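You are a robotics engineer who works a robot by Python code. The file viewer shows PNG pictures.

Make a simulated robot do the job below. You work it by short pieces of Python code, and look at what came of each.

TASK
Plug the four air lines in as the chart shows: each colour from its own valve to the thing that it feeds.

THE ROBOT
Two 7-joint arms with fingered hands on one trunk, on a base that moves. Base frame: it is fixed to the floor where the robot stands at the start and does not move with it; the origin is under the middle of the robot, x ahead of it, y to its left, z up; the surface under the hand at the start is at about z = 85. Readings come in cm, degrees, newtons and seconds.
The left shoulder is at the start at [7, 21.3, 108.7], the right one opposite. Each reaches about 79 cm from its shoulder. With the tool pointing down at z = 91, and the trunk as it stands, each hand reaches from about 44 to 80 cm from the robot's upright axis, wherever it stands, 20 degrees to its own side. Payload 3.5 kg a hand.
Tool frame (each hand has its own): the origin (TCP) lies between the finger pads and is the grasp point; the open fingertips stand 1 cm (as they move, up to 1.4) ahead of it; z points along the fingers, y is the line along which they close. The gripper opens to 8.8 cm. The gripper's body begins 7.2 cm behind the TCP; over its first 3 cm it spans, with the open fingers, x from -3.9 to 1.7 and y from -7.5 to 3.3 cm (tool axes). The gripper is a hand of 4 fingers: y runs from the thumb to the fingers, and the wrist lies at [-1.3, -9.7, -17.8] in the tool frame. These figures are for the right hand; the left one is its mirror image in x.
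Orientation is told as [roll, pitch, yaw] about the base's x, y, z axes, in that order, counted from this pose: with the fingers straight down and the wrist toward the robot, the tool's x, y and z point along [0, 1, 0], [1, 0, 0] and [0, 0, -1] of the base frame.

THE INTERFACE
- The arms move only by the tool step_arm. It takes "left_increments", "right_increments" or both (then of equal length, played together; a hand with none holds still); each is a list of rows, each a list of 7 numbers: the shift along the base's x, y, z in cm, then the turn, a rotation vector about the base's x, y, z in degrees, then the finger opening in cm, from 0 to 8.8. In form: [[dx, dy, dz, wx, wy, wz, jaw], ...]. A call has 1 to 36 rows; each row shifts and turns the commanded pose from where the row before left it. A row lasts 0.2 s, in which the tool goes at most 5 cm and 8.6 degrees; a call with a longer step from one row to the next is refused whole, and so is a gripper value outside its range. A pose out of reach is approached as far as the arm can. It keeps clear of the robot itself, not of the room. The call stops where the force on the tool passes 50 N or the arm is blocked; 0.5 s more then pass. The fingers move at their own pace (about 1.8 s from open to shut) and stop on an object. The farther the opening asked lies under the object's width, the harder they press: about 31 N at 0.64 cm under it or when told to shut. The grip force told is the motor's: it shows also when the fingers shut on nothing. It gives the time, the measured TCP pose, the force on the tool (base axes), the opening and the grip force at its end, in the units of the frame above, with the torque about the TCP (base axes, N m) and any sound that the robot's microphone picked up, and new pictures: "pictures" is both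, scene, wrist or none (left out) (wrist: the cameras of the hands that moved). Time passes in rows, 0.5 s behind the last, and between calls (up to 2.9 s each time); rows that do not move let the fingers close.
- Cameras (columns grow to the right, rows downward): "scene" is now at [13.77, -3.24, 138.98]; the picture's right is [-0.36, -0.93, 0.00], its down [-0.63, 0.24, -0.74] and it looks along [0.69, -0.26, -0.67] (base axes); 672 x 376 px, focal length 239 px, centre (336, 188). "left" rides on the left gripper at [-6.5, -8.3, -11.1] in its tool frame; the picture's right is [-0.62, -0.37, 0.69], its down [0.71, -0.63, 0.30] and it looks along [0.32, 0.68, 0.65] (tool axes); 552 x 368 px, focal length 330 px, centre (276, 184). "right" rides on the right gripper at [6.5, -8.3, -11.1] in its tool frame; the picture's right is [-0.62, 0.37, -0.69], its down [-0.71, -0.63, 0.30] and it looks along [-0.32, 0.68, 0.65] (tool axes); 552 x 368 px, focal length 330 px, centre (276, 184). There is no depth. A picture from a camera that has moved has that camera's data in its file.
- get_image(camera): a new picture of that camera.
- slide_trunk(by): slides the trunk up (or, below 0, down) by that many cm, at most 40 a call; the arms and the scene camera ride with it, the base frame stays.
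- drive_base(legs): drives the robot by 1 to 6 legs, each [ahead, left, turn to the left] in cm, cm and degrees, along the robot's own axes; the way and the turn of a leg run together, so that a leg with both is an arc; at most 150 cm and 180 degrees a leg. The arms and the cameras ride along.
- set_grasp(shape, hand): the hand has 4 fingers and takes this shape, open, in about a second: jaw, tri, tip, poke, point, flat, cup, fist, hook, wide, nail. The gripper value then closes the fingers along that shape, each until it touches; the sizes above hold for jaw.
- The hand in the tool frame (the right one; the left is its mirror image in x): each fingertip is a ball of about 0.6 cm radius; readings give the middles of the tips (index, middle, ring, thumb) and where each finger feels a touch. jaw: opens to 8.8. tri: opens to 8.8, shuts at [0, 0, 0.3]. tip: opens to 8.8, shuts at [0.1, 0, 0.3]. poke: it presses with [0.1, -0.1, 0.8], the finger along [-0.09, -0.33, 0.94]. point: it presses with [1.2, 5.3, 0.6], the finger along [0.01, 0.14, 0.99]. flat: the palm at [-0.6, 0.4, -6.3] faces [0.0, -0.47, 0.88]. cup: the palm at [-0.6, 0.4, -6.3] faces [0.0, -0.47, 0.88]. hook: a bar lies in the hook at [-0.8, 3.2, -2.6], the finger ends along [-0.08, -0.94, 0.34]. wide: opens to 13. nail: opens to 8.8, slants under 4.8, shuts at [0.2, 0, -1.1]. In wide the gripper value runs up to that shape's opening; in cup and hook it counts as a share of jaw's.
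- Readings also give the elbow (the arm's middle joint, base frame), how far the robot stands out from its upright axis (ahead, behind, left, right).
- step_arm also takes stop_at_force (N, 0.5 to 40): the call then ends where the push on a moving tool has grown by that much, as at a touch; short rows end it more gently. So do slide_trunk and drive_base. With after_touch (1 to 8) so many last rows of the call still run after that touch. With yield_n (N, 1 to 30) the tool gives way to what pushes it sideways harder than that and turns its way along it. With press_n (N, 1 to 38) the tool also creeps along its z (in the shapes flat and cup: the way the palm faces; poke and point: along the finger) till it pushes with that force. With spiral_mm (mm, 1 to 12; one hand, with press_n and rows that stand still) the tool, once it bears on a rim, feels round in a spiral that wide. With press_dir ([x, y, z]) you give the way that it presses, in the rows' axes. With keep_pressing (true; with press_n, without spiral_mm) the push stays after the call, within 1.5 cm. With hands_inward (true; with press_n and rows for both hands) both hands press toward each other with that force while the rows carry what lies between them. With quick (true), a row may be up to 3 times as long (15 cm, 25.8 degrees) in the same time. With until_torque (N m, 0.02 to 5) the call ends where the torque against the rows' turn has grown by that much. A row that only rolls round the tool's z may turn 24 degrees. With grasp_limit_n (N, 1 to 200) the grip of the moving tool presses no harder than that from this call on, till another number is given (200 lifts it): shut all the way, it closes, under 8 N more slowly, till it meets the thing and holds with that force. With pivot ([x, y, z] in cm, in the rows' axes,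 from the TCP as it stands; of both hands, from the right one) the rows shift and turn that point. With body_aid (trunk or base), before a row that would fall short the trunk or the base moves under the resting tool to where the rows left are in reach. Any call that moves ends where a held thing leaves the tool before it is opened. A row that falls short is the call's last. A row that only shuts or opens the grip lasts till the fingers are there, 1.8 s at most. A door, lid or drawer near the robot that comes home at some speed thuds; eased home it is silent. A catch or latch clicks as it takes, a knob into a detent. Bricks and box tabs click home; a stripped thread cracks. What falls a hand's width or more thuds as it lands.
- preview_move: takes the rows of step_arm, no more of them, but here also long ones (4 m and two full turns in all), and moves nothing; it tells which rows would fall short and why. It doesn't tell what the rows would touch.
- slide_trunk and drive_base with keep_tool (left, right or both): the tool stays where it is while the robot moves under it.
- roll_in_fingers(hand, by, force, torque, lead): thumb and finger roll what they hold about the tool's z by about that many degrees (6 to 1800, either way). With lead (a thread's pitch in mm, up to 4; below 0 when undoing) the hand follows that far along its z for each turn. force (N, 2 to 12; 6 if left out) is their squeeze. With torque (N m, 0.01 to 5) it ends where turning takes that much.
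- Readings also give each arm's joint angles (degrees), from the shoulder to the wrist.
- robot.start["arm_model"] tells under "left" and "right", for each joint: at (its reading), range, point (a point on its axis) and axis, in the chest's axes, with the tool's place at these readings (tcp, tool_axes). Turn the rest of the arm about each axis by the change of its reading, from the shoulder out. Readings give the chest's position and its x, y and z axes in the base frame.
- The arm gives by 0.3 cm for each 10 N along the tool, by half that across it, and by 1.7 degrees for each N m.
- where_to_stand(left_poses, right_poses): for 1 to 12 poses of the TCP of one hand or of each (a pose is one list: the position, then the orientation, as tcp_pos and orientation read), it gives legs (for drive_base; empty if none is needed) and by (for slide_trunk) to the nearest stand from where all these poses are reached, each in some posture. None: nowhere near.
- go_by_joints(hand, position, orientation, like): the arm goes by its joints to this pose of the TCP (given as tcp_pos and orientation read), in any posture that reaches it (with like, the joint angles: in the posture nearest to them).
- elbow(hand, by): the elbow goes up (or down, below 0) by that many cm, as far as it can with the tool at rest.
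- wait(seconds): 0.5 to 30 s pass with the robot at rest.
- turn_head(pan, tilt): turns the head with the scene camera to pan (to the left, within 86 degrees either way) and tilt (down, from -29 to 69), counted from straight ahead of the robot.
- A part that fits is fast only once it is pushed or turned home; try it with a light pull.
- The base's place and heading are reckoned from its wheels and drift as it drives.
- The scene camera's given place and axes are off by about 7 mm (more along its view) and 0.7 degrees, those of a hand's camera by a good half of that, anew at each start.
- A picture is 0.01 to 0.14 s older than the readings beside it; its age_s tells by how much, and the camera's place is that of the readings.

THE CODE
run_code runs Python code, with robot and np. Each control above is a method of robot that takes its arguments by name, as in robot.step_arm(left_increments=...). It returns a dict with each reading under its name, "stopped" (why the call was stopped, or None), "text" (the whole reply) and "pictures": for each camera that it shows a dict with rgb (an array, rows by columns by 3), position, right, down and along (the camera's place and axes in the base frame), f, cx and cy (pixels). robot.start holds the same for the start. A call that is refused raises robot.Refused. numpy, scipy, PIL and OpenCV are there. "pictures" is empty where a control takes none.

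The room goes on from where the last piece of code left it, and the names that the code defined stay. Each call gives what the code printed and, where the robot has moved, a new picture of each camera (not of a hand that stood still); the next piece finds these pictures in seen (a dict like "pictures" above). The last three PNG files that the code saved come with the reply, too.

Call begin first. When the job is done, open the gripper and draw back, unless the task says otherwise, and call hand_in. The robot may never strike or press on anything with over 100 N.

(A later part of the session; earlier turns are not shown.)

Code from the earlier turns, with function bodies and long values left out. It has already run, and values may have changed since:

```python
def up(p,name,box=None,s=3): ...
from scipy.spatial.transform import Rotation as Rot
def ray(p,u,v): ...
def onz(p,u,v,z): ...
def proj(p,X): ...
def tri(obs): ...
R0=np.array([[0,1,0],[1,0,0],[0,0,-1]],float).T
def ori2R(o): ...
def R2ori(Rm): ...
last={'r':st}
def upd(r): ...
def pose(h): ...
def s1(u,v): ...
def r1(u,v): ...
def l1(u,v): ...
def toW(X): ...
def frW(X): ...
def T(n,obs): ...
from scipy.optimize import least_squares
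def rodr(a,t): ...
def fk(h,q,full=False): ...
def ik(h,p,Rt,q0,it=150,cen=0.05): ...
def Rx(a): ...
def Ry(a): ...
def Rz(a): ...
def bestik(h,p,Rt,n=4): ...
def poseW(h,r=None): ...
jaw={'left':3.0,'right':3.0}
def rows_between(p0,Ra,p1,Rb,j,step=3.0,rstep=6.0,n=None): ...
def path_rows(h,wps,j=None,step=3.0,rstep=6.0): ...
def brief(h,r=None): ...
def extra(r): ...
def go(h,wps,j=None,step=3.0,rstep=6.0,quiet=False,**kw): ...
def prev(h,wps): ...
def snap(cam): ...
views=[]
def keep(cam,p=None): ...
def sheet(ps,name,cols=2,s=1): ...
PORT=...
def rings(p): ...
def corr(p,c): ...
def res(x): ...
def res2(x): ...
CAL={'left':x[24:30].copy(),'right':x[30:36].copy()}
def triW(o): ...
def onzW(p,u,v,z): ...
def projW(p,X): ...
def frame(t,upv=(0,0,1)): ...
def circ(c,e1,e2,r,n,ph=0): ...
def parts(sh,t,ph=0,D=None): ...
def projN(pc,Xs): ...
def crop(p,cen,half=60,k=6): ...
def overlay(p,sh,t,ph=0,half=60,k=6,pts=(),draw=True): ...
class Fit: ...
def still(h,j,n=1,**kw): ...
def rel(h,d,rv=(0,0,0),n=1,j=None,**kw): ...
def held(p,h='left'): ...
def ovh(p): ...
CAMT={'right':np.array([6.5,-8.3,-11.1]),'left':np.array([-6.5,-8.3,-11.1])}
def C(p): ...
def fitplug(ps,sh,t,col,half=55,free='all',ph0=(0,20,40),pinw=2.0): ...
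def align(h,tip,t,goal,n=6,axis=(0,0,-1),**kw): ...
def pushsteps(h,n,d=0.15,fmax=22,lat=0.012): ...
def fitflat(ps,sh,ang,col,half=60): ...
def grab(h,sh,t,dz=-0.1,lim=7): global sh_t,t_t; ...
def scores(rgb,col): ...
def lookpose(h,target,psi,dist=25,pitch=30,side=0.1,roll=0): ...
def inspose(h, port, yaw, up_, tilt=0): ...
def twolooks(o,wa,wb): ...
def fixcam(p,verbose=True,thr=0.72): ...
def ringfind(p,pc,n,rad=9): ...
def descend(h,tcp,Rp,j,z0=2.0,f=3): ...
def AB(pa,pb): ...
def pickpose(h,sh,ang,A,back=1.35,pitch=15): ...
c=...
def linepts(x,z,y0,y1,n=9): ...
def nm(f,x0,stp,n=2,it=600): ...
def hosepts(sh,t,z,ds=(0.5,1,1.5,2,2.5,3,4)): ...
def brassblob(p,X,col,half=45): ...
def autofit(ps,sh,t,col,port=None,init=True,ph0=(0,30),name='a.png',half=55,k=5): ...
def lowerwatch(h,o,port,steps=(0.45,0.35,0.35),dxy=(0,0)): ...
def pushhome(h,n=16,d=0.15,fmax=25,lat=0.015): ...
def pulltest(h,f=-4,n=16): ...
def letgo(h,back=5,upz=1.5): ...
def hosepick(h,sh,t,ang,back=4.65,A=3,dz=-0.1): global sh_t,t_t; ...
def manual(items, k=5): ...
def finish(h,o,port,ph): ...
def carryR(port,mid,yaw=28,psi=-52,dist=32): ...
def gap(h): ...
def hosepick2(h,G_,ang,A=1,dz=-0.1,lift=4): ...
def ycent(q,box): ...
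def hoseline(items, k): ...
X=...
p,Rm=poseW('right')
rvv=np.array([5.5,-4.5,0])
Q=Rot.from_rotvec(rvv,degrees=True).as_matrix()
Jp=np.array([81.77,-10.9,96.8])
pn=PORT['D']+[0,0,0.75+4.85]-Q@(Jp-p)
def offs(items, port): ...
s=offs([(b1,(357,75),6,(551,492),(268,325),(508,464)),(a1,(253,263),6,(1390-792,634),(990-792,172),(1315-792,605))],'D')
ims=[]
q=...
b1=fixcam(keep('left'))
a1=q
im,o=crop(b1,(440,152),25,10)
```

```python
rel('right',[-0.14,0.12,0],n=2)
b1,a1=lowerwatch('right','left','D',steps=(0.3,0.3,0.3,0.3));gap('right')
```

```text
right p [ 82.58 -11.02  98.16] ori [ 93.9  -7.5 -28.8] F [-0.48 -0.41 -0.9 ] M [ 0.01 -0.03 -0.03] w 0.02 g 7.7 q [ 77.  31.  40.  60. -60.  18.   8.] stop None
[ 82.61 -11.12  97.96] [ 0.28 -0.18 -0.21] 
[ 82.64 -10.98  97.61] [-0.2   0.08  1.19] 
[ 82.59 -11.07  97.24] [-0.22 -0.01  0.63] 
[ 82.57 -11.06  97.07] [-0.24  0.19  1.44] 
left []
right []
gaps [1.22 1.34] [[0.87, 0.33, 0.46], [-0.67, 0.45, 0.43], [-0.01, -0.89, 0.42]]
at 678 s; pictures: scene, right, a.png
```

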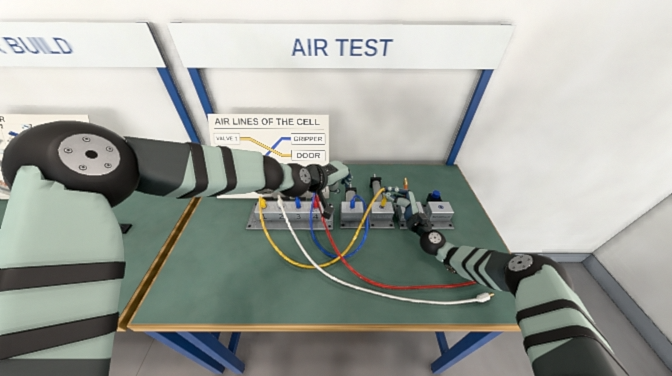

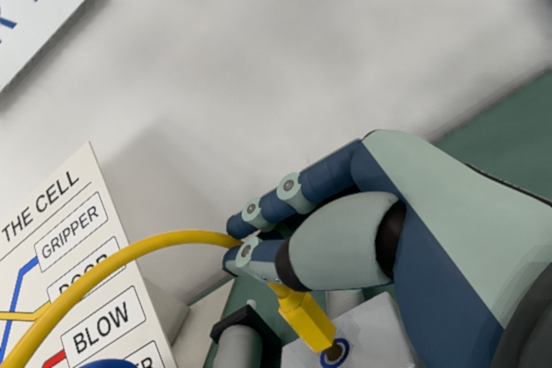

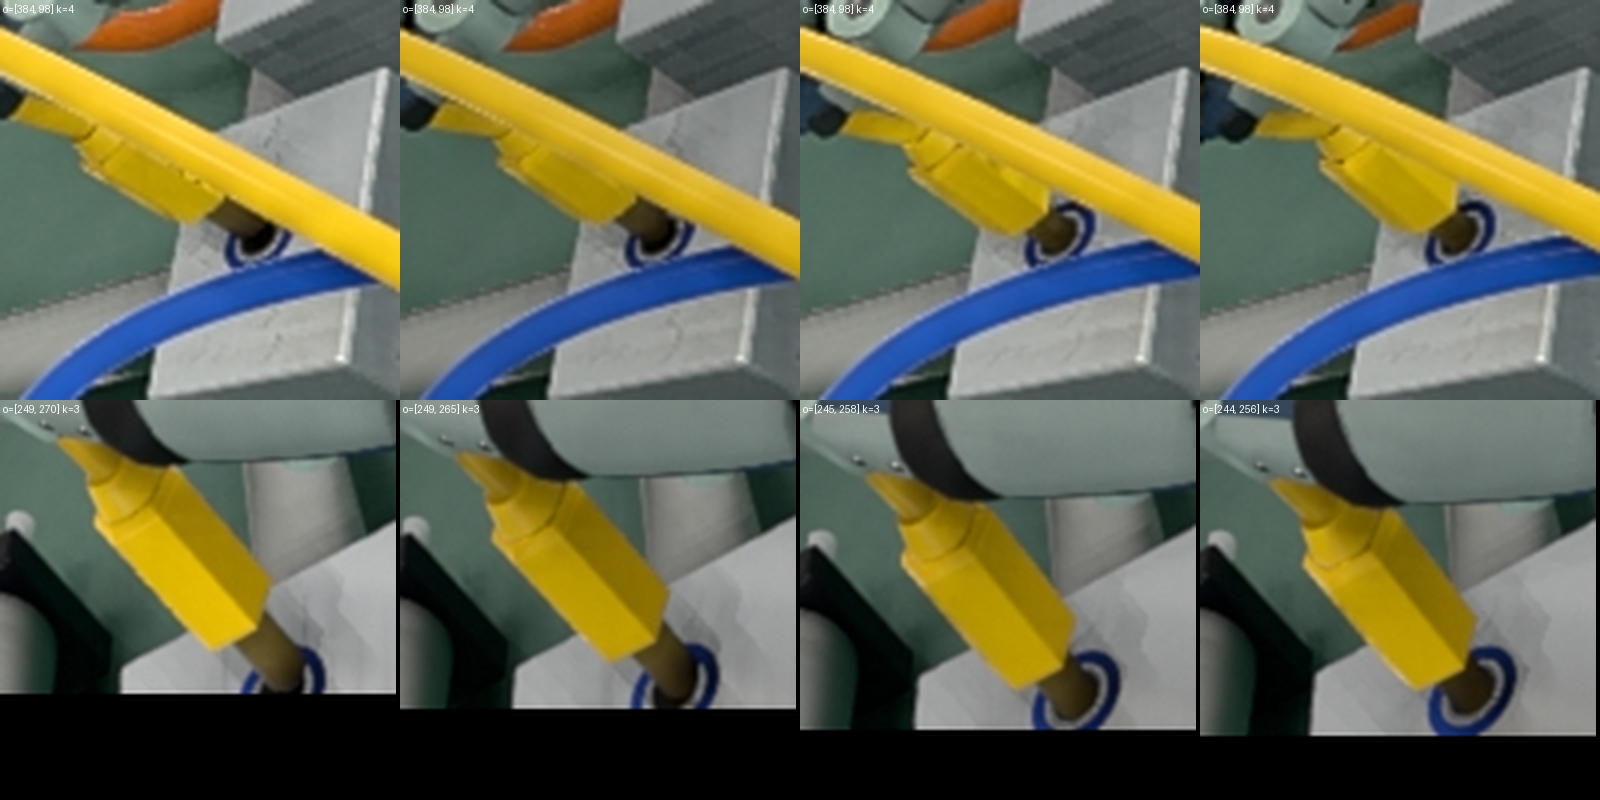

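```python
def forcefix(p,port,uv):
    pc=corr(p,CAL[p['cam']])
    def rs(c):
        q=corr(pc,c);return np.r_[(proj(q,frW(PORT[port]))-np.array(uv))/0.4,c/[.12,.12,.12,.2,.2,.2]]
    p['fix']=least_squares(rs,np.zeros(6)).x;return p
forcefix(a1,'D',(244+(1472-1200)/3,256+(693-400)/3));forcefix(b1,'D',(384+(1460-1200)/4,98+233/4))
t0=np.array([0.12,0.15,-1.]);t0/=np.linalg.norm(t0)
s_,t_,ph=autofit([b1,a1],PORT['D']-1.05*t0,t0,'yellow','D',init=False,half=60,k=6)
print('J',s_-3.25*t_-PORT['D'],'tcp',poseW('right')[0]-PORT['D'])
```

```text
tip [ 0.15  0.05 -0.15] axis [ 0.19  0.11 -0.98] ph 32
J [-0.77 -0.49  4.58] tcp [ 0.43 -0.42  7.  ]
at 678 s; pictures: a.png
```

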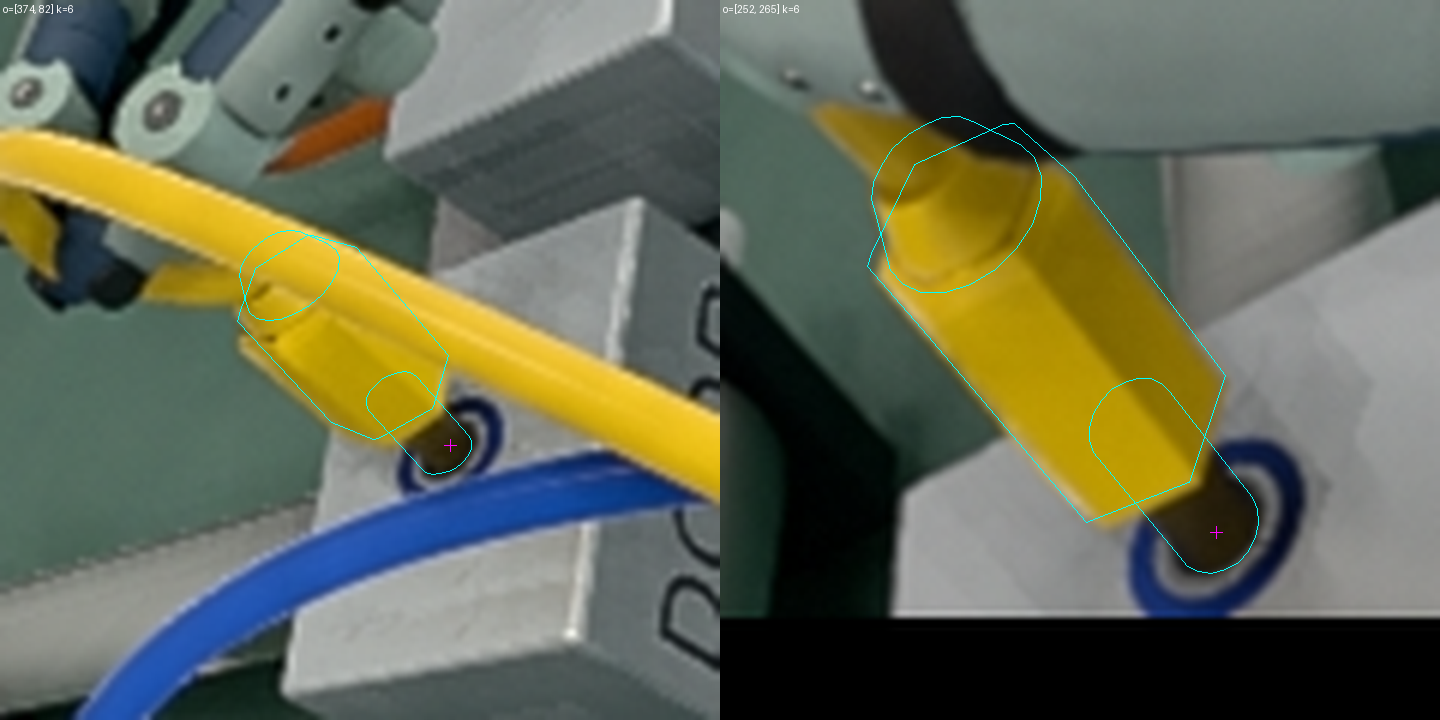

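```python
ims=[];ims2=[]
for d in ([0.45,0.25,0.03],[0.4,0.2,0],[0.03,0.02,-0.2],[0.03,0.02,-0.2]):
    r=upd(robot.step_arm(right_increments=[[*map(float,frW(np.array(d)/2)),0,0,0,0]]*2+[[0]*7]*3))
    print(poseW('right')[0]-PORT['D'],toW(r['right_mean force']));gap('right')
    b_=keep('left');a_=keep('right')
    ims.append(overlay(b_,PORT['D']+[0,0,2.6],[0,0,-1],half=60,k=4,draw=False));ims2.append(overlay(a_,PORT['D']+[0,0,2.2],[0,0,-1],half=80,k=3,draw=False))
    if toW(r['right_mean force'])[2]>4: break
sheet(ims+ims2,'a.png',len(ims))
```

```text
[ 0.8  -0.2   6.97] [-0.43 -0.1   0.94]
gaps [1.22 1.34] [[0.87, 0.33, 0.46], [-0.67, 0.45, 0.43], [-0.01, -0.89, 0.42]]
[ 1.2  -0.09  6.86] [0.06 0.06 1.79]
gaps [1.22 1.34] [[0.87, 0.33, 0.46], [-0.67, 0.45, 0.43], [-0.01, -0.89, 0.42]]
[1.26 0.08 6.78] [0.23 0.05 2.63]
gaps [1.22 1.34] [[0.87, 0.33, 0.46], [-0.67, 0.45, 0.43], [-0.01, -0.89, 0.42]]
[1.25 0.2  6.57] [-0.02 -0.17  2.19]
gaps [1.22 1.34] [[0.87, 0.33, 0.46], [-0.67, 0.45, 0.43], [-0.01, -0.89, 0.42]]
at 682 s; pictures: scene, right, a.png
```

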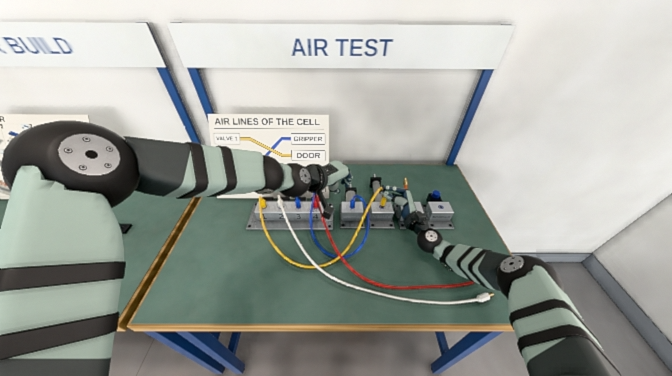

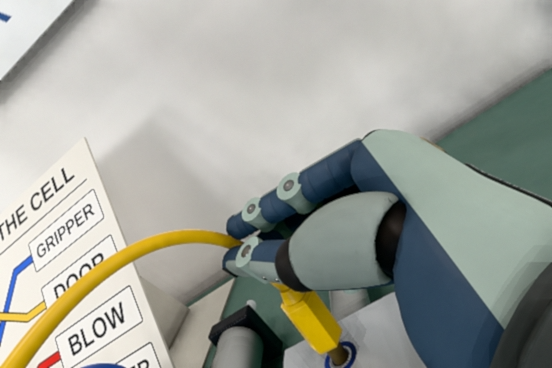

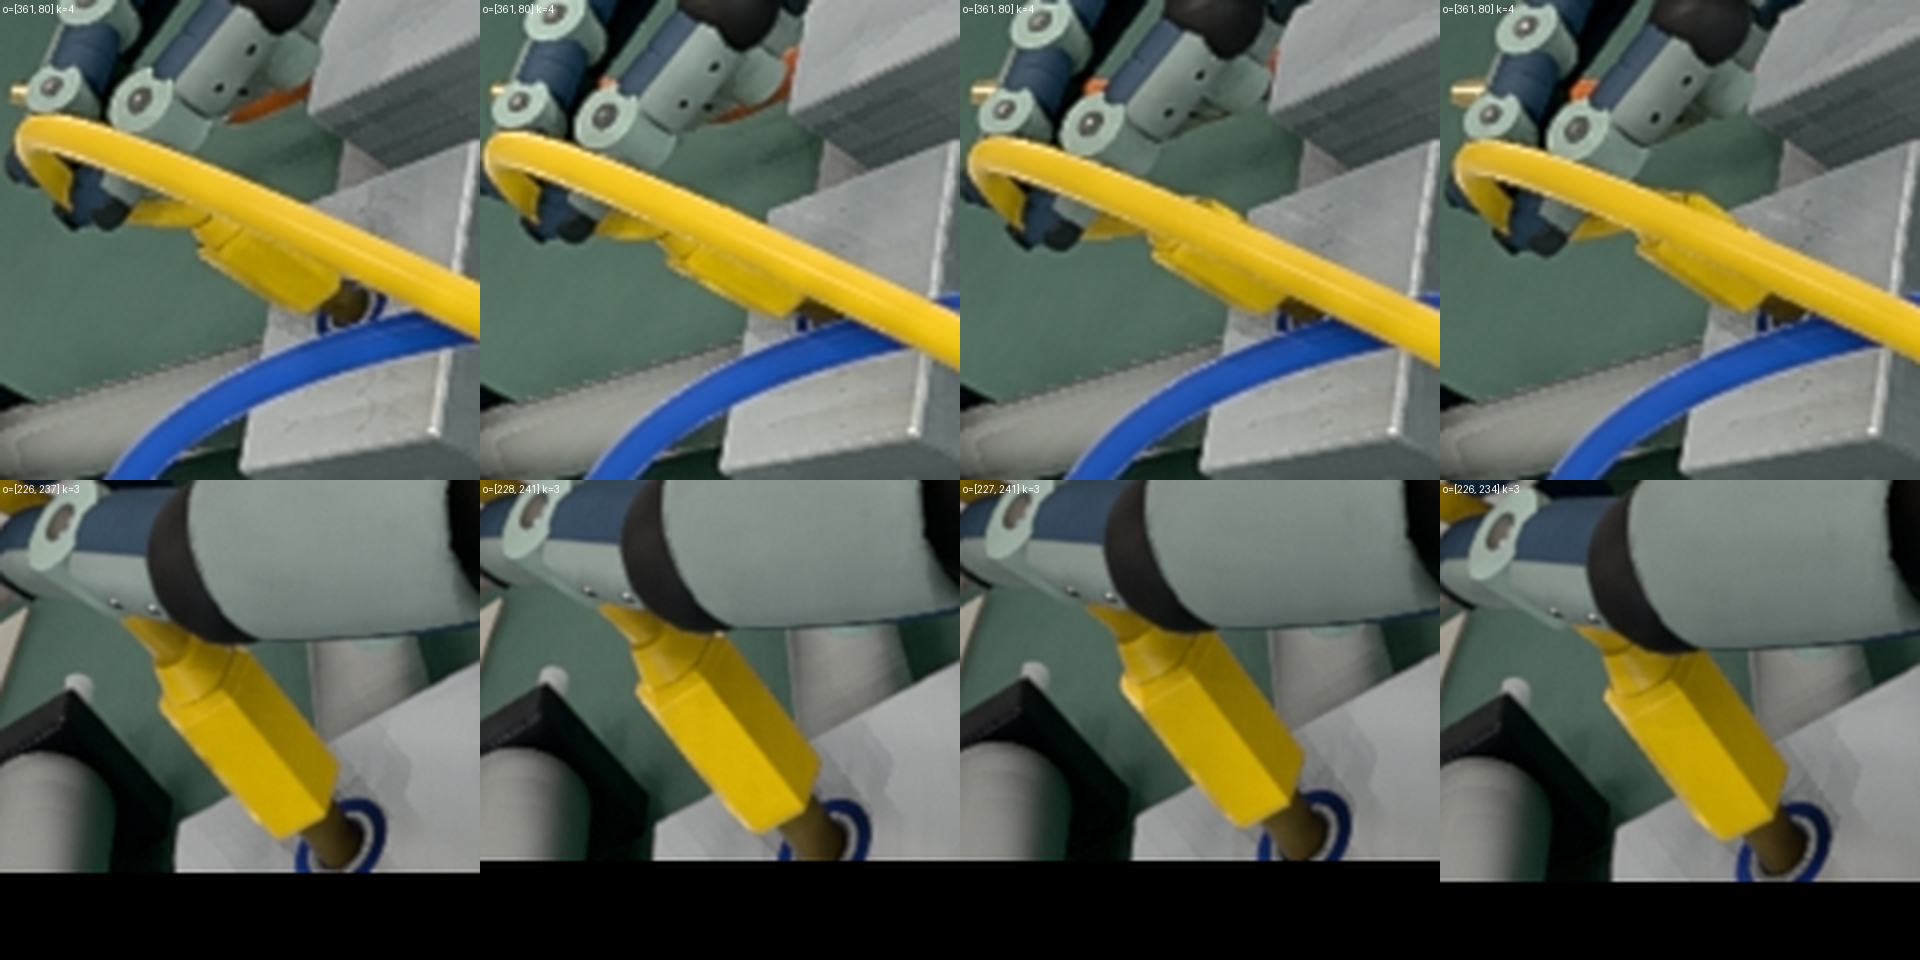

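```python
rel('right',[-0.7,-0.3,0.9],n=3);rel('right',[0,0,2.0],n=4);gap('right')
wp=[(np.array([76,-14,100.0]),Rz(-26)@Ry(-4)@Rx(80)@R0),(np.array([73,-21,97.5]),Rz(-22)@Rx(45)@R0),(np.array([72.3,-27,93.0]),Rz(-22)@Rx(5)@R0)]
prev('right',wp)
for w in wp:
    go('right',[w],step=1.0,rstep=3.5);gap('right')
a=fixcam(keep('right'));b=fixcam(keep('left'));s=keep('scene')
up(s,'a.png',(230,180,560,330),5)
```

```text
right p [ 82.83 -10.97  97.63] ori [ 94.   -7.6 -28.9] F [-0.67  0.05 -1.  ] M [-0.02 -0.02 -0.03] w 0.02 g 8.2 q [ 76.  30.  40.  58. -60.  18.   9.] stop None
right p [ 82.7  -10.93  99.4 ] ori [ 93.9  -7.6 -28.8] F [-0.72 -0.08  0.4 ] M [-0.01 -0.    0.  ] w 0.02 g 8.2 q [ 80.  32.  40.  63. -59.  19.   8.] stop None
gaps [1.22 1.34] [[0.87, 0.33, 0.46], [-0.67, 0.45, 0.43], [-0.01, -0.89, 0.42]]
every row is in reach
right fingertips at the last pose, as now bent (base frame): [[57.8, -51.8, 92.8], [56.8, -53.1, 92.7], [54.8, -53.8, 98.4], [56.3, -51.6, 92.7]]
right p [ 76.14 -13.91 100.09] ori [ 80.2  -3.5 -26.2] F [ 0.06  0.13 -0.5 ] M [ 0.   -0.01 -0.02] w 0.02 g 8.0 q [102.  47.  27.  95. -48.  19.  -3.] stop None
gaps [1.22 1.34] [[0.87, 0.33, 0.46], [-0.67, 0.45, 0.43], [-0.01, -0.89, 0.42]]
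right p [ 72.78 -20.95  97.34] ori [ 44.8  -0.3 -21.9] F [0.11 0.26 0.1 ] M [-0.01  0.01 -0.01] w 0.02 g 8.2 q [131.  46.   9. 104. -13.  10.  -4.] stop None
gaps [1.29 1.34] [[0.86, 0.4, 0.43], [-0.66, 0.45, 0.47], [-0.01, -0.89, 0.42]]
right p [ 72.35 -27.01  93.08] ori [  5.    0.2 -22.1] F [0.43 0.28 0.4 ] M [-0.04  0.01  0.01] w 0.02 g 8.3 q [130.  22.   5.  99.  15.   8.   0.] stop None
gaps [1.12 1.17] [[0.86, 0.4, 0.43], [-0.66, 0.45, 0.47], [0.0, -0.72, 0.44]]
right [('B', [1.6, 0.2], 0.93), ('M', [0.2, -0.4], 0.93)]
left [('D', [-0.2, -0.6], 0.81), ('B', [-0.6, -0.4], 0.92)]
at 695 s; pictures: scene, right, a.png
```

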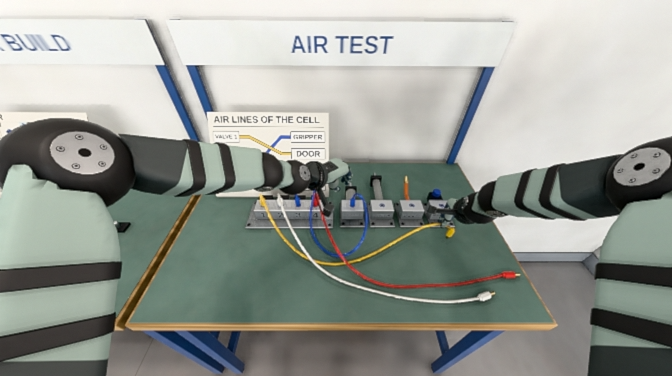

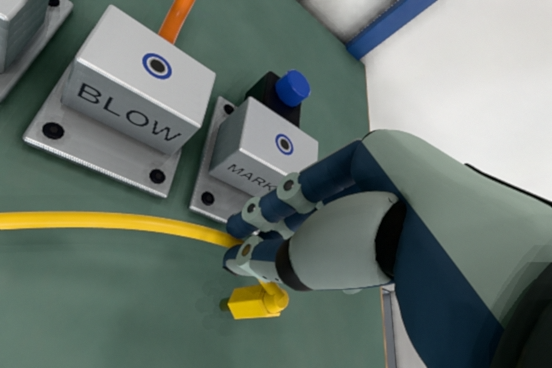

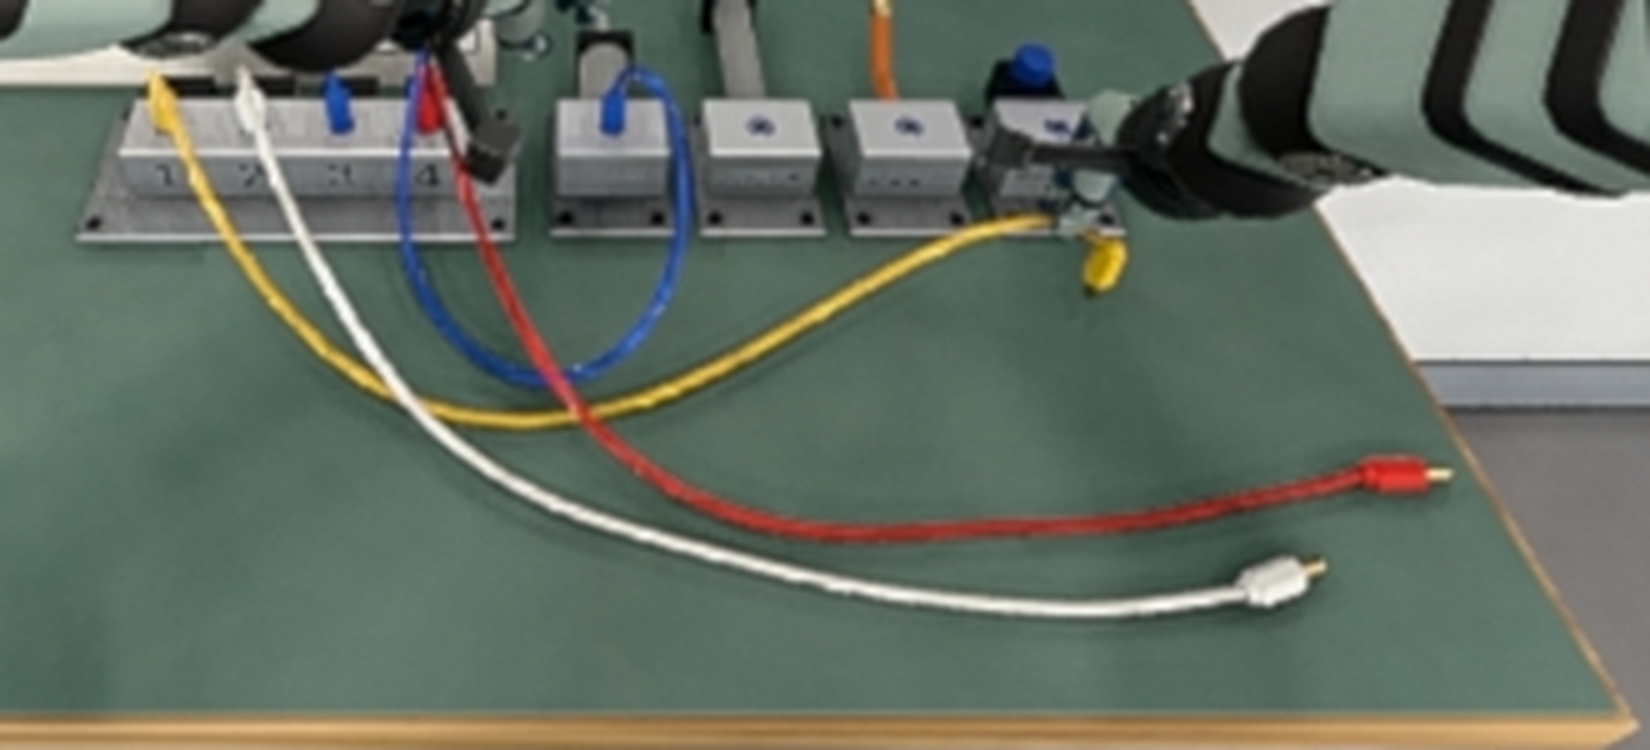

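```python
wp=[(np.array([68,-3,104.]),Rz(-15)@Ry(-10)@Rx(-10)@R0),(np.array([65,-7,96.]),Rz(15)@Rx(-25)@R0)]
prev('left',wp)
p,Rm=poseW('right');print('rcam',p+Rm@CAMT['right'],'lcam',wp[1][0]+wp[1][1]@CAMT['left'])
go('left',wp,step=2,j=2.5)
b=keep('left');a=fixcam(keep('right'));s=keep('scene');gap('right')
```

```text
every row is in reach
left fingertips at the last pose, as now bent (base frame): [[58.8, -31.7, 96.0], [59.0, -30.4, 95.4], [57.5, -26.8, 99.3], [56.2, -30.7, 95.7]]
rcam [ 66.77 -18.8  104.73] lcam [ 57.29 -10.31 108.81]
left p [64.94 -6.9  95.83] ori [-24.8   0.3  15.1] F [ 0.19 -0.46 -0.6 ] M [-0.    0.03  0.  ] w 2.3 g 0.0 q [118. -12.  56.  95.  51.  19.  41.] stop None
right [('B', [1.4, 0.2], 0.93), ('M', [0.4, -0.0], 0.93)]
gaps [1.12 1.17] [[0.86, 0.4, 0.43], [-0.66, 0.45, 0.47], [0.0, -0.72, 0.44]]
at 700 s; pictures: scene, left
```

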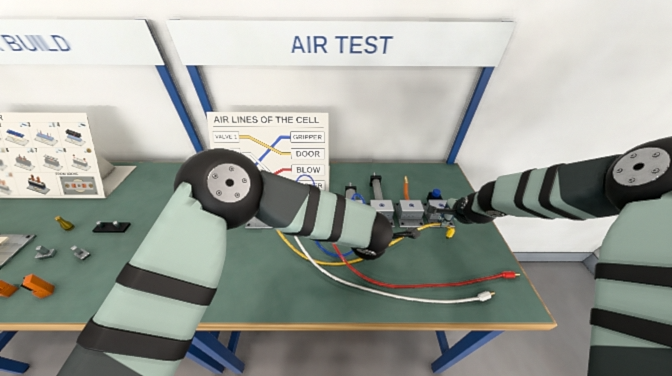

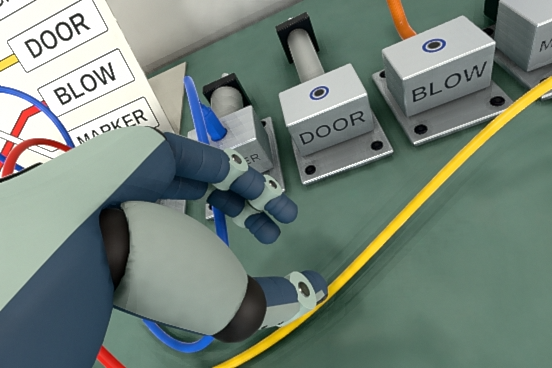

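```python
b=fixcam(b)
def ymask(q):
    im=np.asarray(q['rgb']).astype(float);return (im[...,0]>120)&(im[...,1]>100)&(im[...,2]<0.62*im[...,1])&(im[...,0]>im[...,1])
mb_=ymask(b);ma_=ymask(a);ms_=ymask(s)
pb=np.array([(u+.5,np.mean(np.nonzero(mb_[70:,u])[0])+70.5) for u in range(335,548,6) if mb_[70:,u].any()])
pa=np.array([(u+.5,np.mean(np.nonzero(ma_[190:260,u])[0])+190.5) for u in range(2,222,8) if ma_[190:260,u].any()])
# the scene picture from before the left arm covered it
sv=[v for v in views if v['cam']=='scene'][-2];ms_=ymask(sv)
ps=np.array([(u+.5,np.mean(np.nonzero(ms_[215:268,u])[0])+215.5) for u in range(372,436,3) if ms_[215:268,u].any()])
print(len(pb),len(pa),len(ps),'scene' in CAL)
ys=np.linspace(-29,0,120)
def curve(c): 
    t=(ys+15)/10;return np.c_[np.polyval(c[:4],t),ys,np.polyval(c[4:],t)]
def dist(P,Q):
    o=[]
    for q in P:
        d=np.linalg.norm(Q-q,axis=1);i=int(np.clip(d.argmin(),1,len(Q)-2));tt=Q[i+1]-Q[i-1];tt/=np.linalg.norm(tt);o.append(tt[0]*(q-Q[i])[1]-tt[1]*(q-Q[i])[0])
    return np.array(o)
p,Rm=poseW('right');g=p+Rm@np.array([0,-0.1,0.3])
def res(c):
    X=curve(c);i=np.argmin(abs(ys-g[1]))
    return np.r_[dist(pb,projN(C(b),X)),dist(pa,projN(C(a),X)),dist(ps,projN(C(sv),X)),(X[i]-g)[[0,2]]*5]
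c=least_squares(res,[0,0,-4,67,0,0,-3,88.]).x;X=curve(c);print(np.std(res(c)))
for y in (-27,-24,-20,-16,-14,-12,-10,-8,-5): print(X[np.argmin(abs(ys-y))])
```

```text
left [('D', [0.8, 0.2], 0.94), ('B', [1.0, 0.4], 0.92)]
36 28 22 False
Traceback (most recent call last):
  File "code132", line 23, in <module>
    c=least_squares(res,[0,0,-4,67,0,0,-3,88.]).x;X=curve(c);print(np.std(res(c)))
      ~~~~~~~~~~~~~^^^^^^^^^^^^^^^^^^^^^^^^^^^^
  File "code132", line 22, in res
    return np.r_[dist(pb,projN(C(b),X)),dist(pa,projN(C(a),X)),dist(ps,projN(C(sv),X)),(X[i]-g)[[0,2]]*5]
                                                                             ~^^^^
  File "code19", line 21, in C
    q=corr(p,CAL[p['cam']])
             ~~~^^^^^^^^^^
KeyError: 'scene'
at 700 s; pictures: none, as the robot has not moved
```

```python
CAL['scene']=np.zeros(6)
dd=np.array([[230+760/5,180+126/5],[230+908/5,180+126/5]])-projN(C(sv),[PORT['D'],PORT['B']]);print(dd)
ps=ps-dd.mean(0)
c=least_squares(res,[0,0,-4,67,0,0,-3,88.]).x;X=curve(c);print(np.std(res(c)))
for y in (-27,-24,-20,-16,-14,-12,-10,-8,-5): print(X[np.argmin(abs(ys-y))])
```

```text
[[-1.57 -5.82]
 [-2.18 -5.92]]
0.3058281389699392
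[ 72.05 -27.05  92.74]
[ 71.95 -23.88  92.67]
[ 71.21 -19.98  91.73]
[ 69.84 -16.08  90.52]
[ 68.82 -13.89  89.98]
[ 67.77 -11.94  89.72]
[66.59 -9.99 89.75]
[65.3  -8.04 90.16]
[63.14 -5.12 91.68]
at 700 s; pictures: none, as the robot has not moved
```

```python
b0=b
go('left',[(np.array([58,-8,93.5]),Rz(15)@Ry(-12)@Rx(-25)@R0)],step=2)
upd(robot.wait(seconds=0.5))
b2=fixcam(keep('left'))
m2=ymask(b2)
up(b2,'a.png',None,2)
```

```text
left p [58.27 -8.15 93.55] ori [-25.1 -11.8  14.9] F [ 0.22 -0.02 -0.2 ] M [-0.02  0.04 -0.01] w 2.3 g 0.1 q [108. -22.  64. 102.  80.  40.  62.] stop None
left [('D', [0.2, -1.0], 0.82), ('B', [0.6, -1.2], 0.8)]
at 703 s; pictures: scene, left, a.png
```

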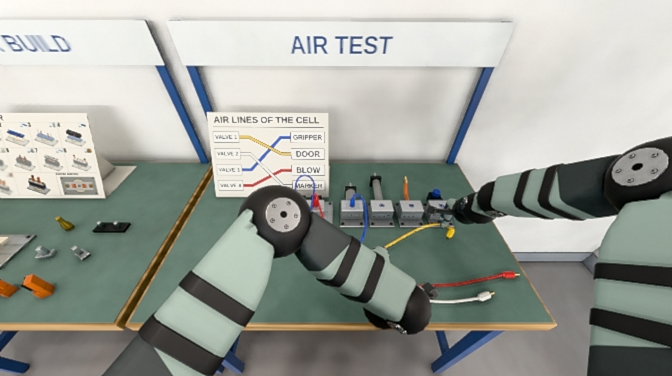

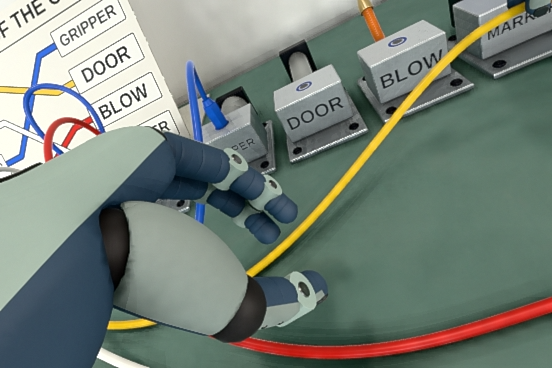

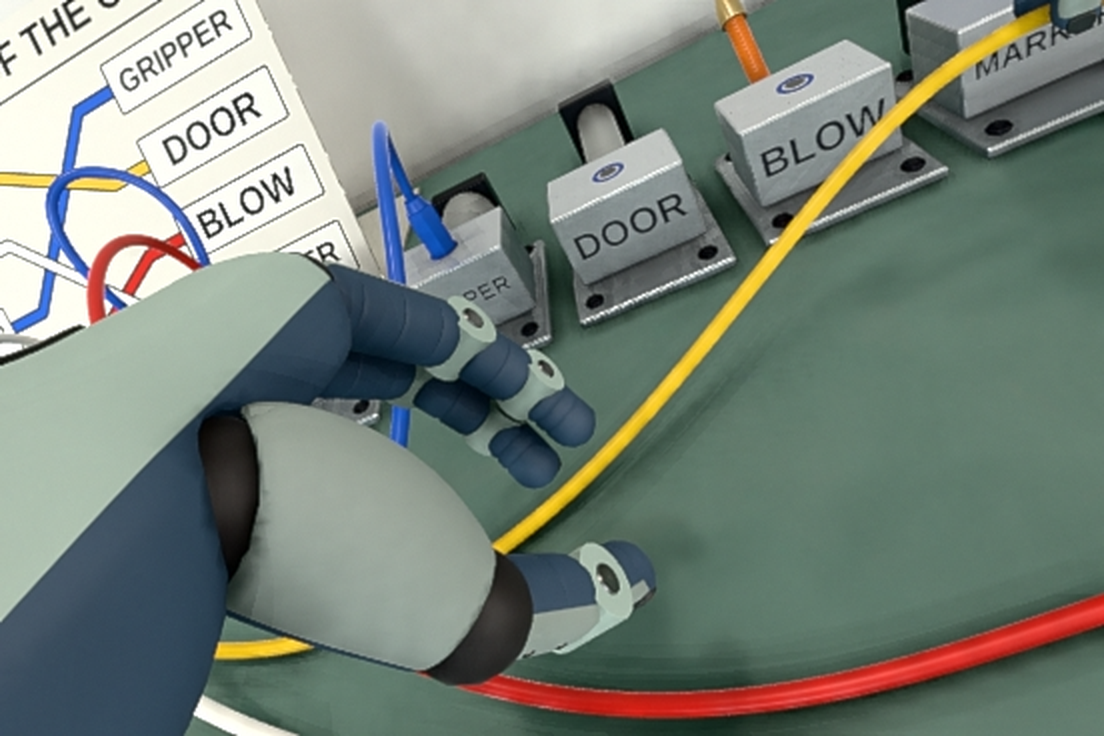

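```python
pb2=np.array([(u+.5,np.mean(np.nonzero(m2[:280,u])[0])+.5) for u in list(range(256,355,6))+list(range(376,515,6)) if m2[:280,u].any()])
ys=np.linspace(-29,3,140)
def res(c):
    X=curve(c);i=np.argmin(abs(ys-g[1]))
    return np.r_[dist(pb,projN(C(b0),X)),dist(pa,projN(C(a),X)),dist(pb2,projN(C(b2),X)),(X[i]-g)[[0,2]]*2]
c=least_squares(res,[0,0,-4,67,0,0,-3,88.],loss='soft_l1').x;X=curve(c);print(np.std(res(c)))
for y in (-27,-24,-20,-16,-14,-12,-10,-8,-5,-2): print(X[np.argmin(abs(ys-y))])
print(last['r']['left_elbow'],poseW('left'))
```

```text
3.4824000206490684
[ 72.15 -26.93  92.61]
[ 72.03 -23.94  92.49]
[ 71.31 -20.02  91.5 ]
[ 70.13 -16.11  89.92]
[ 69.38 -14.04  88.98]
[ 68.59 -11.96  88.05]
[67.77 -9.89 87.17]
[67.05 -8.05 86.49]
[65.94 -5.06 85.68]
[64.98 -2.06 85.39]
[48.05, -5.86, 125.64] (array([58.33, -8.17, 93.57]), array([[-0.15,  0.94,  0.29],
       [ 0.9 ,  0.25, -0.36],
       [-0.41,  0.21, -0.89]]))
at 703 s; pictures: none, as the robot has not moved
```

```python
Pk=X[np.argmin(abs(ys+10.5))];print(Pk)
RL=Rz(21)@Ry(-8)@Rx(-22)@R0
tl=Pk-RL@np.array([0,0,-0.25])
wp=[(tl-RL[:,2]*5+[-1,0,0],RL),(tl-RL[:,2]*2.5,RL)]
prev('left',wp+[(tl,RL)])
go('left',wp,step=1.5,j=2.4,quiet=True)
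go('left',[(tl,RL)],step=0.6,stop_at_force=4)
b=keep('left');gap('right')
pl,Rl=poseW('left')
sheet([overlay(b,pl,[0,0,-1],half=80,k=5,draw=False,pts=[Pk,pl+Rl@np.array([0,0,0.3])])],'a.png',1)
```

```text
[ 68.04 -10.58  87.45]
every row is in reach
left fingertips at the last pose, as now bent (base frame): [[60.7, -36.0, 87.5], [60.8, -34.7, 87.0], [57.9, -31.4, 90.7], [57.1, -35.2, 86.7]]
left p [ 68.13 -10.47  87.49] ori [-22.   -8.1  21.3] F [0.59 0.13 0.2 ] M [-0.02  0.05  0.02] w 2.3 g 0.0 q [ 88. -20.  69.  65.  64.  43.  21.] stop None
gaps [1.12 1.17] [[0.86, 0.4, 0.43], [-0.66, 0.45, 0.47], [0.0, -0.72, 0.44]]
at 707 s; pictures: scene, left, a.png
```

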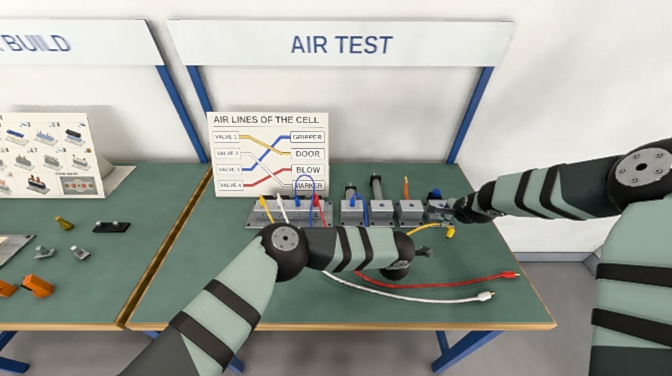

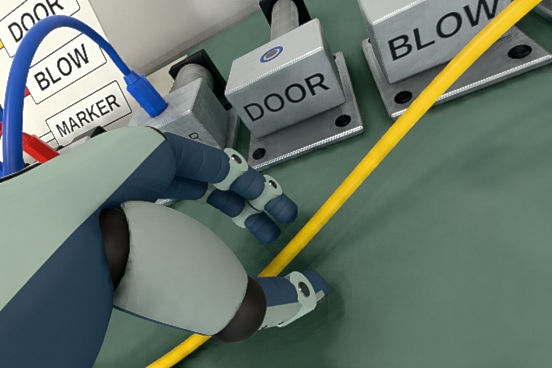

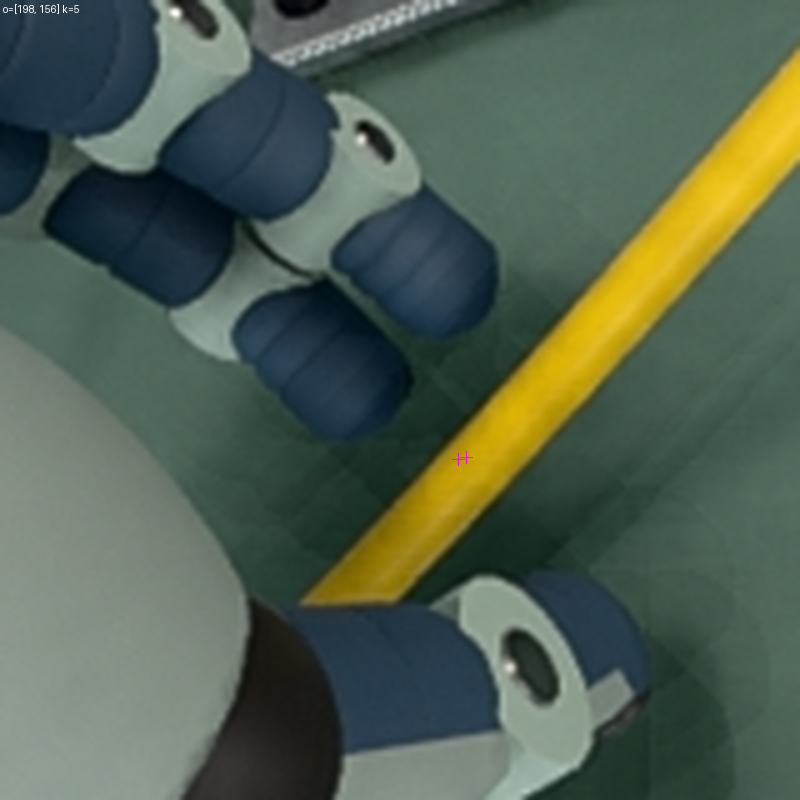

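```python
rel('left',0.3*Rl[:,2],n=2)
for i in range(4):
    r=still('left',0,4,grasp_limit_n=6);gap('left')
    if r['left_grip_force']>5.3: break
b=keep('left');gap('right');pl,Rl=poseW('left')
sheet([overlay(b,pl,[0,0,-1],half=80,k=5,draw=False)],'a.png',1)
```

```text
left p [ 68.04 -10.56  87.12] ori [-22.   -8.1  21.2] F [ 0.89 -0.61  0.  ] M [ 0.04 -0.02  0.04] w 2.3 g 0.0 q [ 87. -20.  68.  64.  64.  43.  21.] stop None
left p [ 68.05 -10.56  87.13] ori [-22.   -8.1  21.2] F [ 1.17 -0.5  -0.2 ] M [-0.01 -0.   -0.03] w 0.02 g 6.1 q [ 87. -20.  68.  64.  64.  43.  21.] stop None
   > left_mean force: [0.01, -0.02, 0.27]
   > right_mean force: [-0.04, -0.27, -0.37]
gaps [1.13 1.2 ] [[-0.79, 0.49, 0.32], [0.79, 0.56, 0.47], [0.06, -0.64, 0.4]]
gaps [1.12 1.17] [[0.86, 0.4, 0.43], [-0.66, 0.45, 0.47], [0.0, -0.72, 0.44]]
at 712 s; pictures: scene, left, a.png
```

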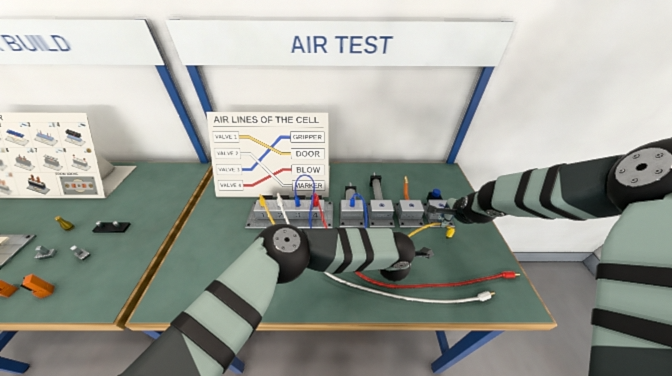

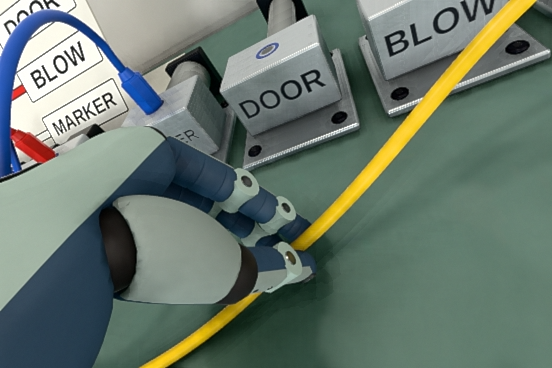

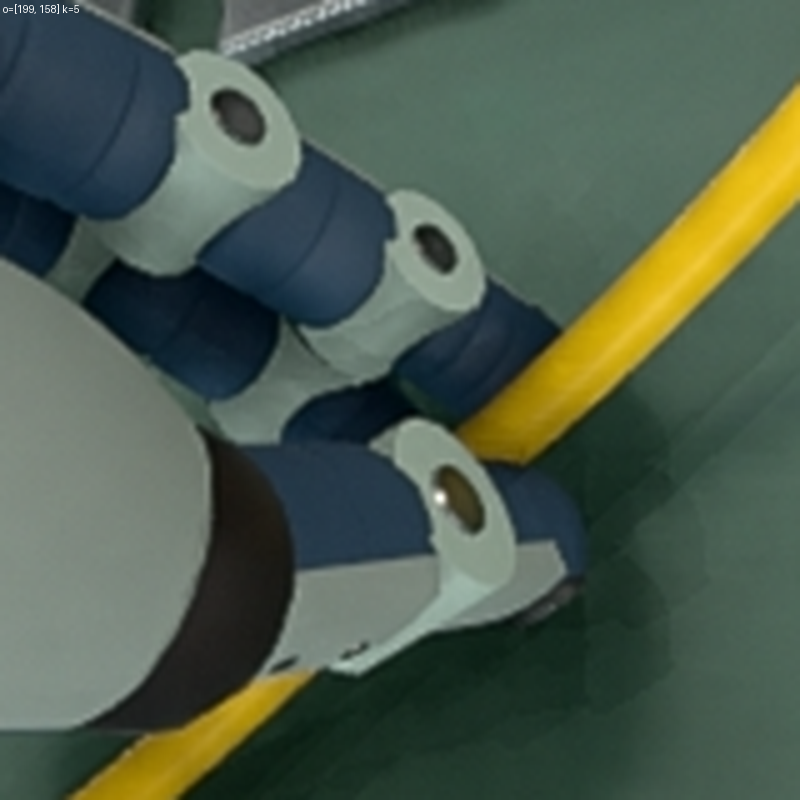

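```python
def both(dl,wl,dr,wr,n,**kw):
    L=[[*map(float,frW(np.array(dl,float)/n)),*map(float,frW(np.array(wl,float)/n)),float(jaw['left'])]]*n
    R_=[[*map(float,frW(np.array(dr,float)/n)),*map(float,frW(np.array(wr,float)/n)),float(jaw['right'])]]*n
    r=upd(robot.step_arm(left_increments=L,right_increments=R_,**kw))
    if r['stopped']: print('STOP',r['stopped'])
    return r
print(jaw)
both([-1.0,-2.5,0.8],[0,0,-14],[-2.6,-2.7,-2.0],[-5,0,20],10);brief('left');brief('right');gap('left');gap('right')
both([0,0,0],[0,0,0],[0,0,-0.95],[0,0,0],4);brief('right')
ang=np.radians([0,15,30,45,60,72]);
for a0_,a1_ in zip(ang[:-1],ang[1:]):
    dy=4.6*(np.sin(a1_)-np.sin(a0_));dz=4.6*(np.cos(a1_)-np.cos(a0_))
    both([0,dy*0.9,0],[0,0,0],[0,dy,dz],[0,0,0],2)
brief('left');brief('right');gap('left');gap('right')
a=keep('right');b=keep('left')
```

```text
{'left': 0, 'right': 0}
left p [ 66.92 -13.24  87.95] ori [-22.1  -8.1   7. ] F [ 0.07  1.43 -0.5 ] M [-0.01 -0.01  0.  ] w 0.02 g 5.9 q [ 92. -17.  64.  72.  50.  39.  10.] stop None
right p [ 69.62 -29.67  91.17] ori [ 0.6 -0.7 -2.2] F [-0.2  -1.38  0.5 ] M [0.   0.   0.03] w 0.02 g 8.6 q [131.  29.  -4. 101.  -1.   9. -27.] stop None
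gaps [1.13 1.2 ] [[-0.79, 0.49, 0.32], [0.79, 0.56, 0.47], [0.06, -0.64, 0.4]]
gaps [1.12 1.17] [[0.86, 0.4, 0.43], [-0.66, 0.45, 0.47], [0.0, -0.72, 0.44]]
right p [ 69.73 -29.84  90.24] ori [ 0.7 -0.7 -2.2] F [-0.54 -0.54  0.1 ] M [ 0.   -0.01  0.01] w 0.02 g 7.8 q [129.  29.  -3. 100.  -2.  10. -27.] stop None
left p [66.82 -9.08 88.04] ori [-21.9  -8.2   7.1] F [-0.21  0.24  0.9 ] M [-0.01 -0.01 -0.03] w 0.02 g 5.9 q [ 94. -10.  63.  82.  50.  41.  12.] stop None
right p [ 69.9  -25.47  87.11] ori [ 0.2 -0.8 -1.9] F [ 0.11  0.26 -0.2 ] M [-0.02  0.02  0.03] w 0.02 g 7.7 q [123.  24.   2. 101.   1.  16. -23.] stop None
gaps [1.13 1.2 ] [[-0.79, 0.49, 0.32], [0.79, 0.56, 0.47], [0.06, -0.64, 0.4]]
gaps [1.26 1.4 ] [[0.89, 0.31, 0.37], [-0.72, 0.45, 0.4], [0.01, -0.95, 0.45]]
at 722 s; pictures: scene, right, left
```

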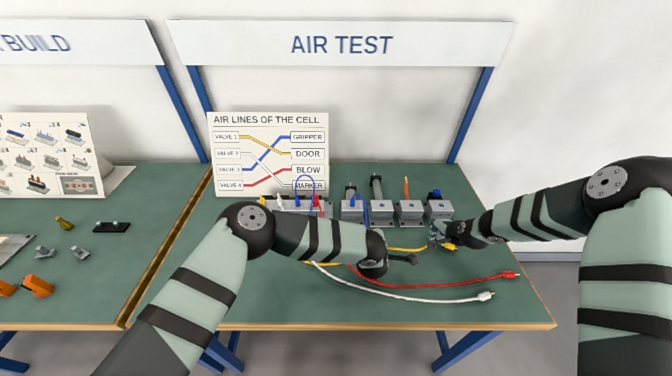

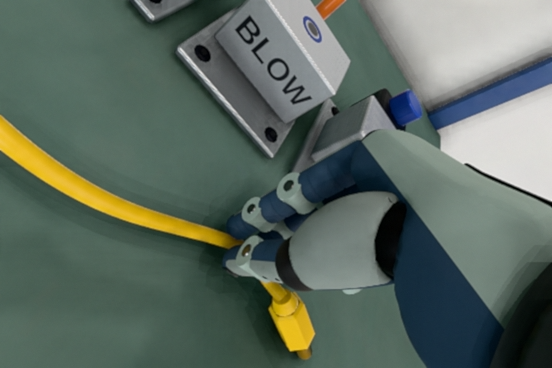

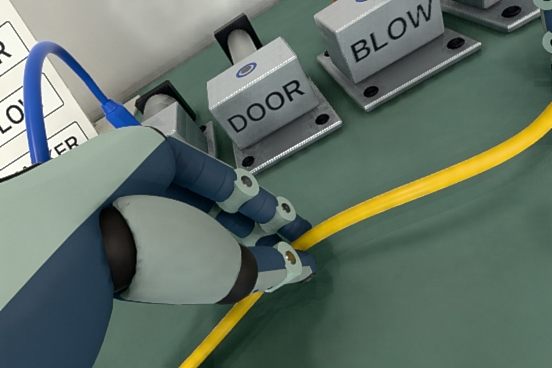

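```python
rel('right',[0,-0.2,-0.7],n=3)
jaw['right']=2.2
upd(robot.step_arm(right_increments=[[0,0,0,0,0,0,2.2]]*2))
rel('right',[0,-3.0,4.5],n=5)
upd(robot.wait(seconds=0.5))
a=fixcam(keep('right'));b=fixcam(keep('left'))
up(a,'a.png',None,2)
```

```text
right p [ 69.68 -25.6   86.29] ori [ 0.2 -0.8 -1.9] F [-0.31 -0.56 -0.4 ] M [-0.01  0.01  0.  ] w 0.02 g 8.4 q [122.  24.   2. 100.   0.  16. -23.] stop None
right p [ 69.67 -28.64  90.74] ori [ 0.2 -0.8 -1.9] F [ 0.28  0.11 -0.1 ] M [0.04 0.05 0.01] w 2.11 g 0.0 q [130.  27.  -3. 102.  -1.  10. -26.] stop None
right [('B', [-0.0, 1.6], 0.91)]
left [('D', [-0.8, 0.8], 0.78)]
at 726 s; pictures: scene, right, a.png
```

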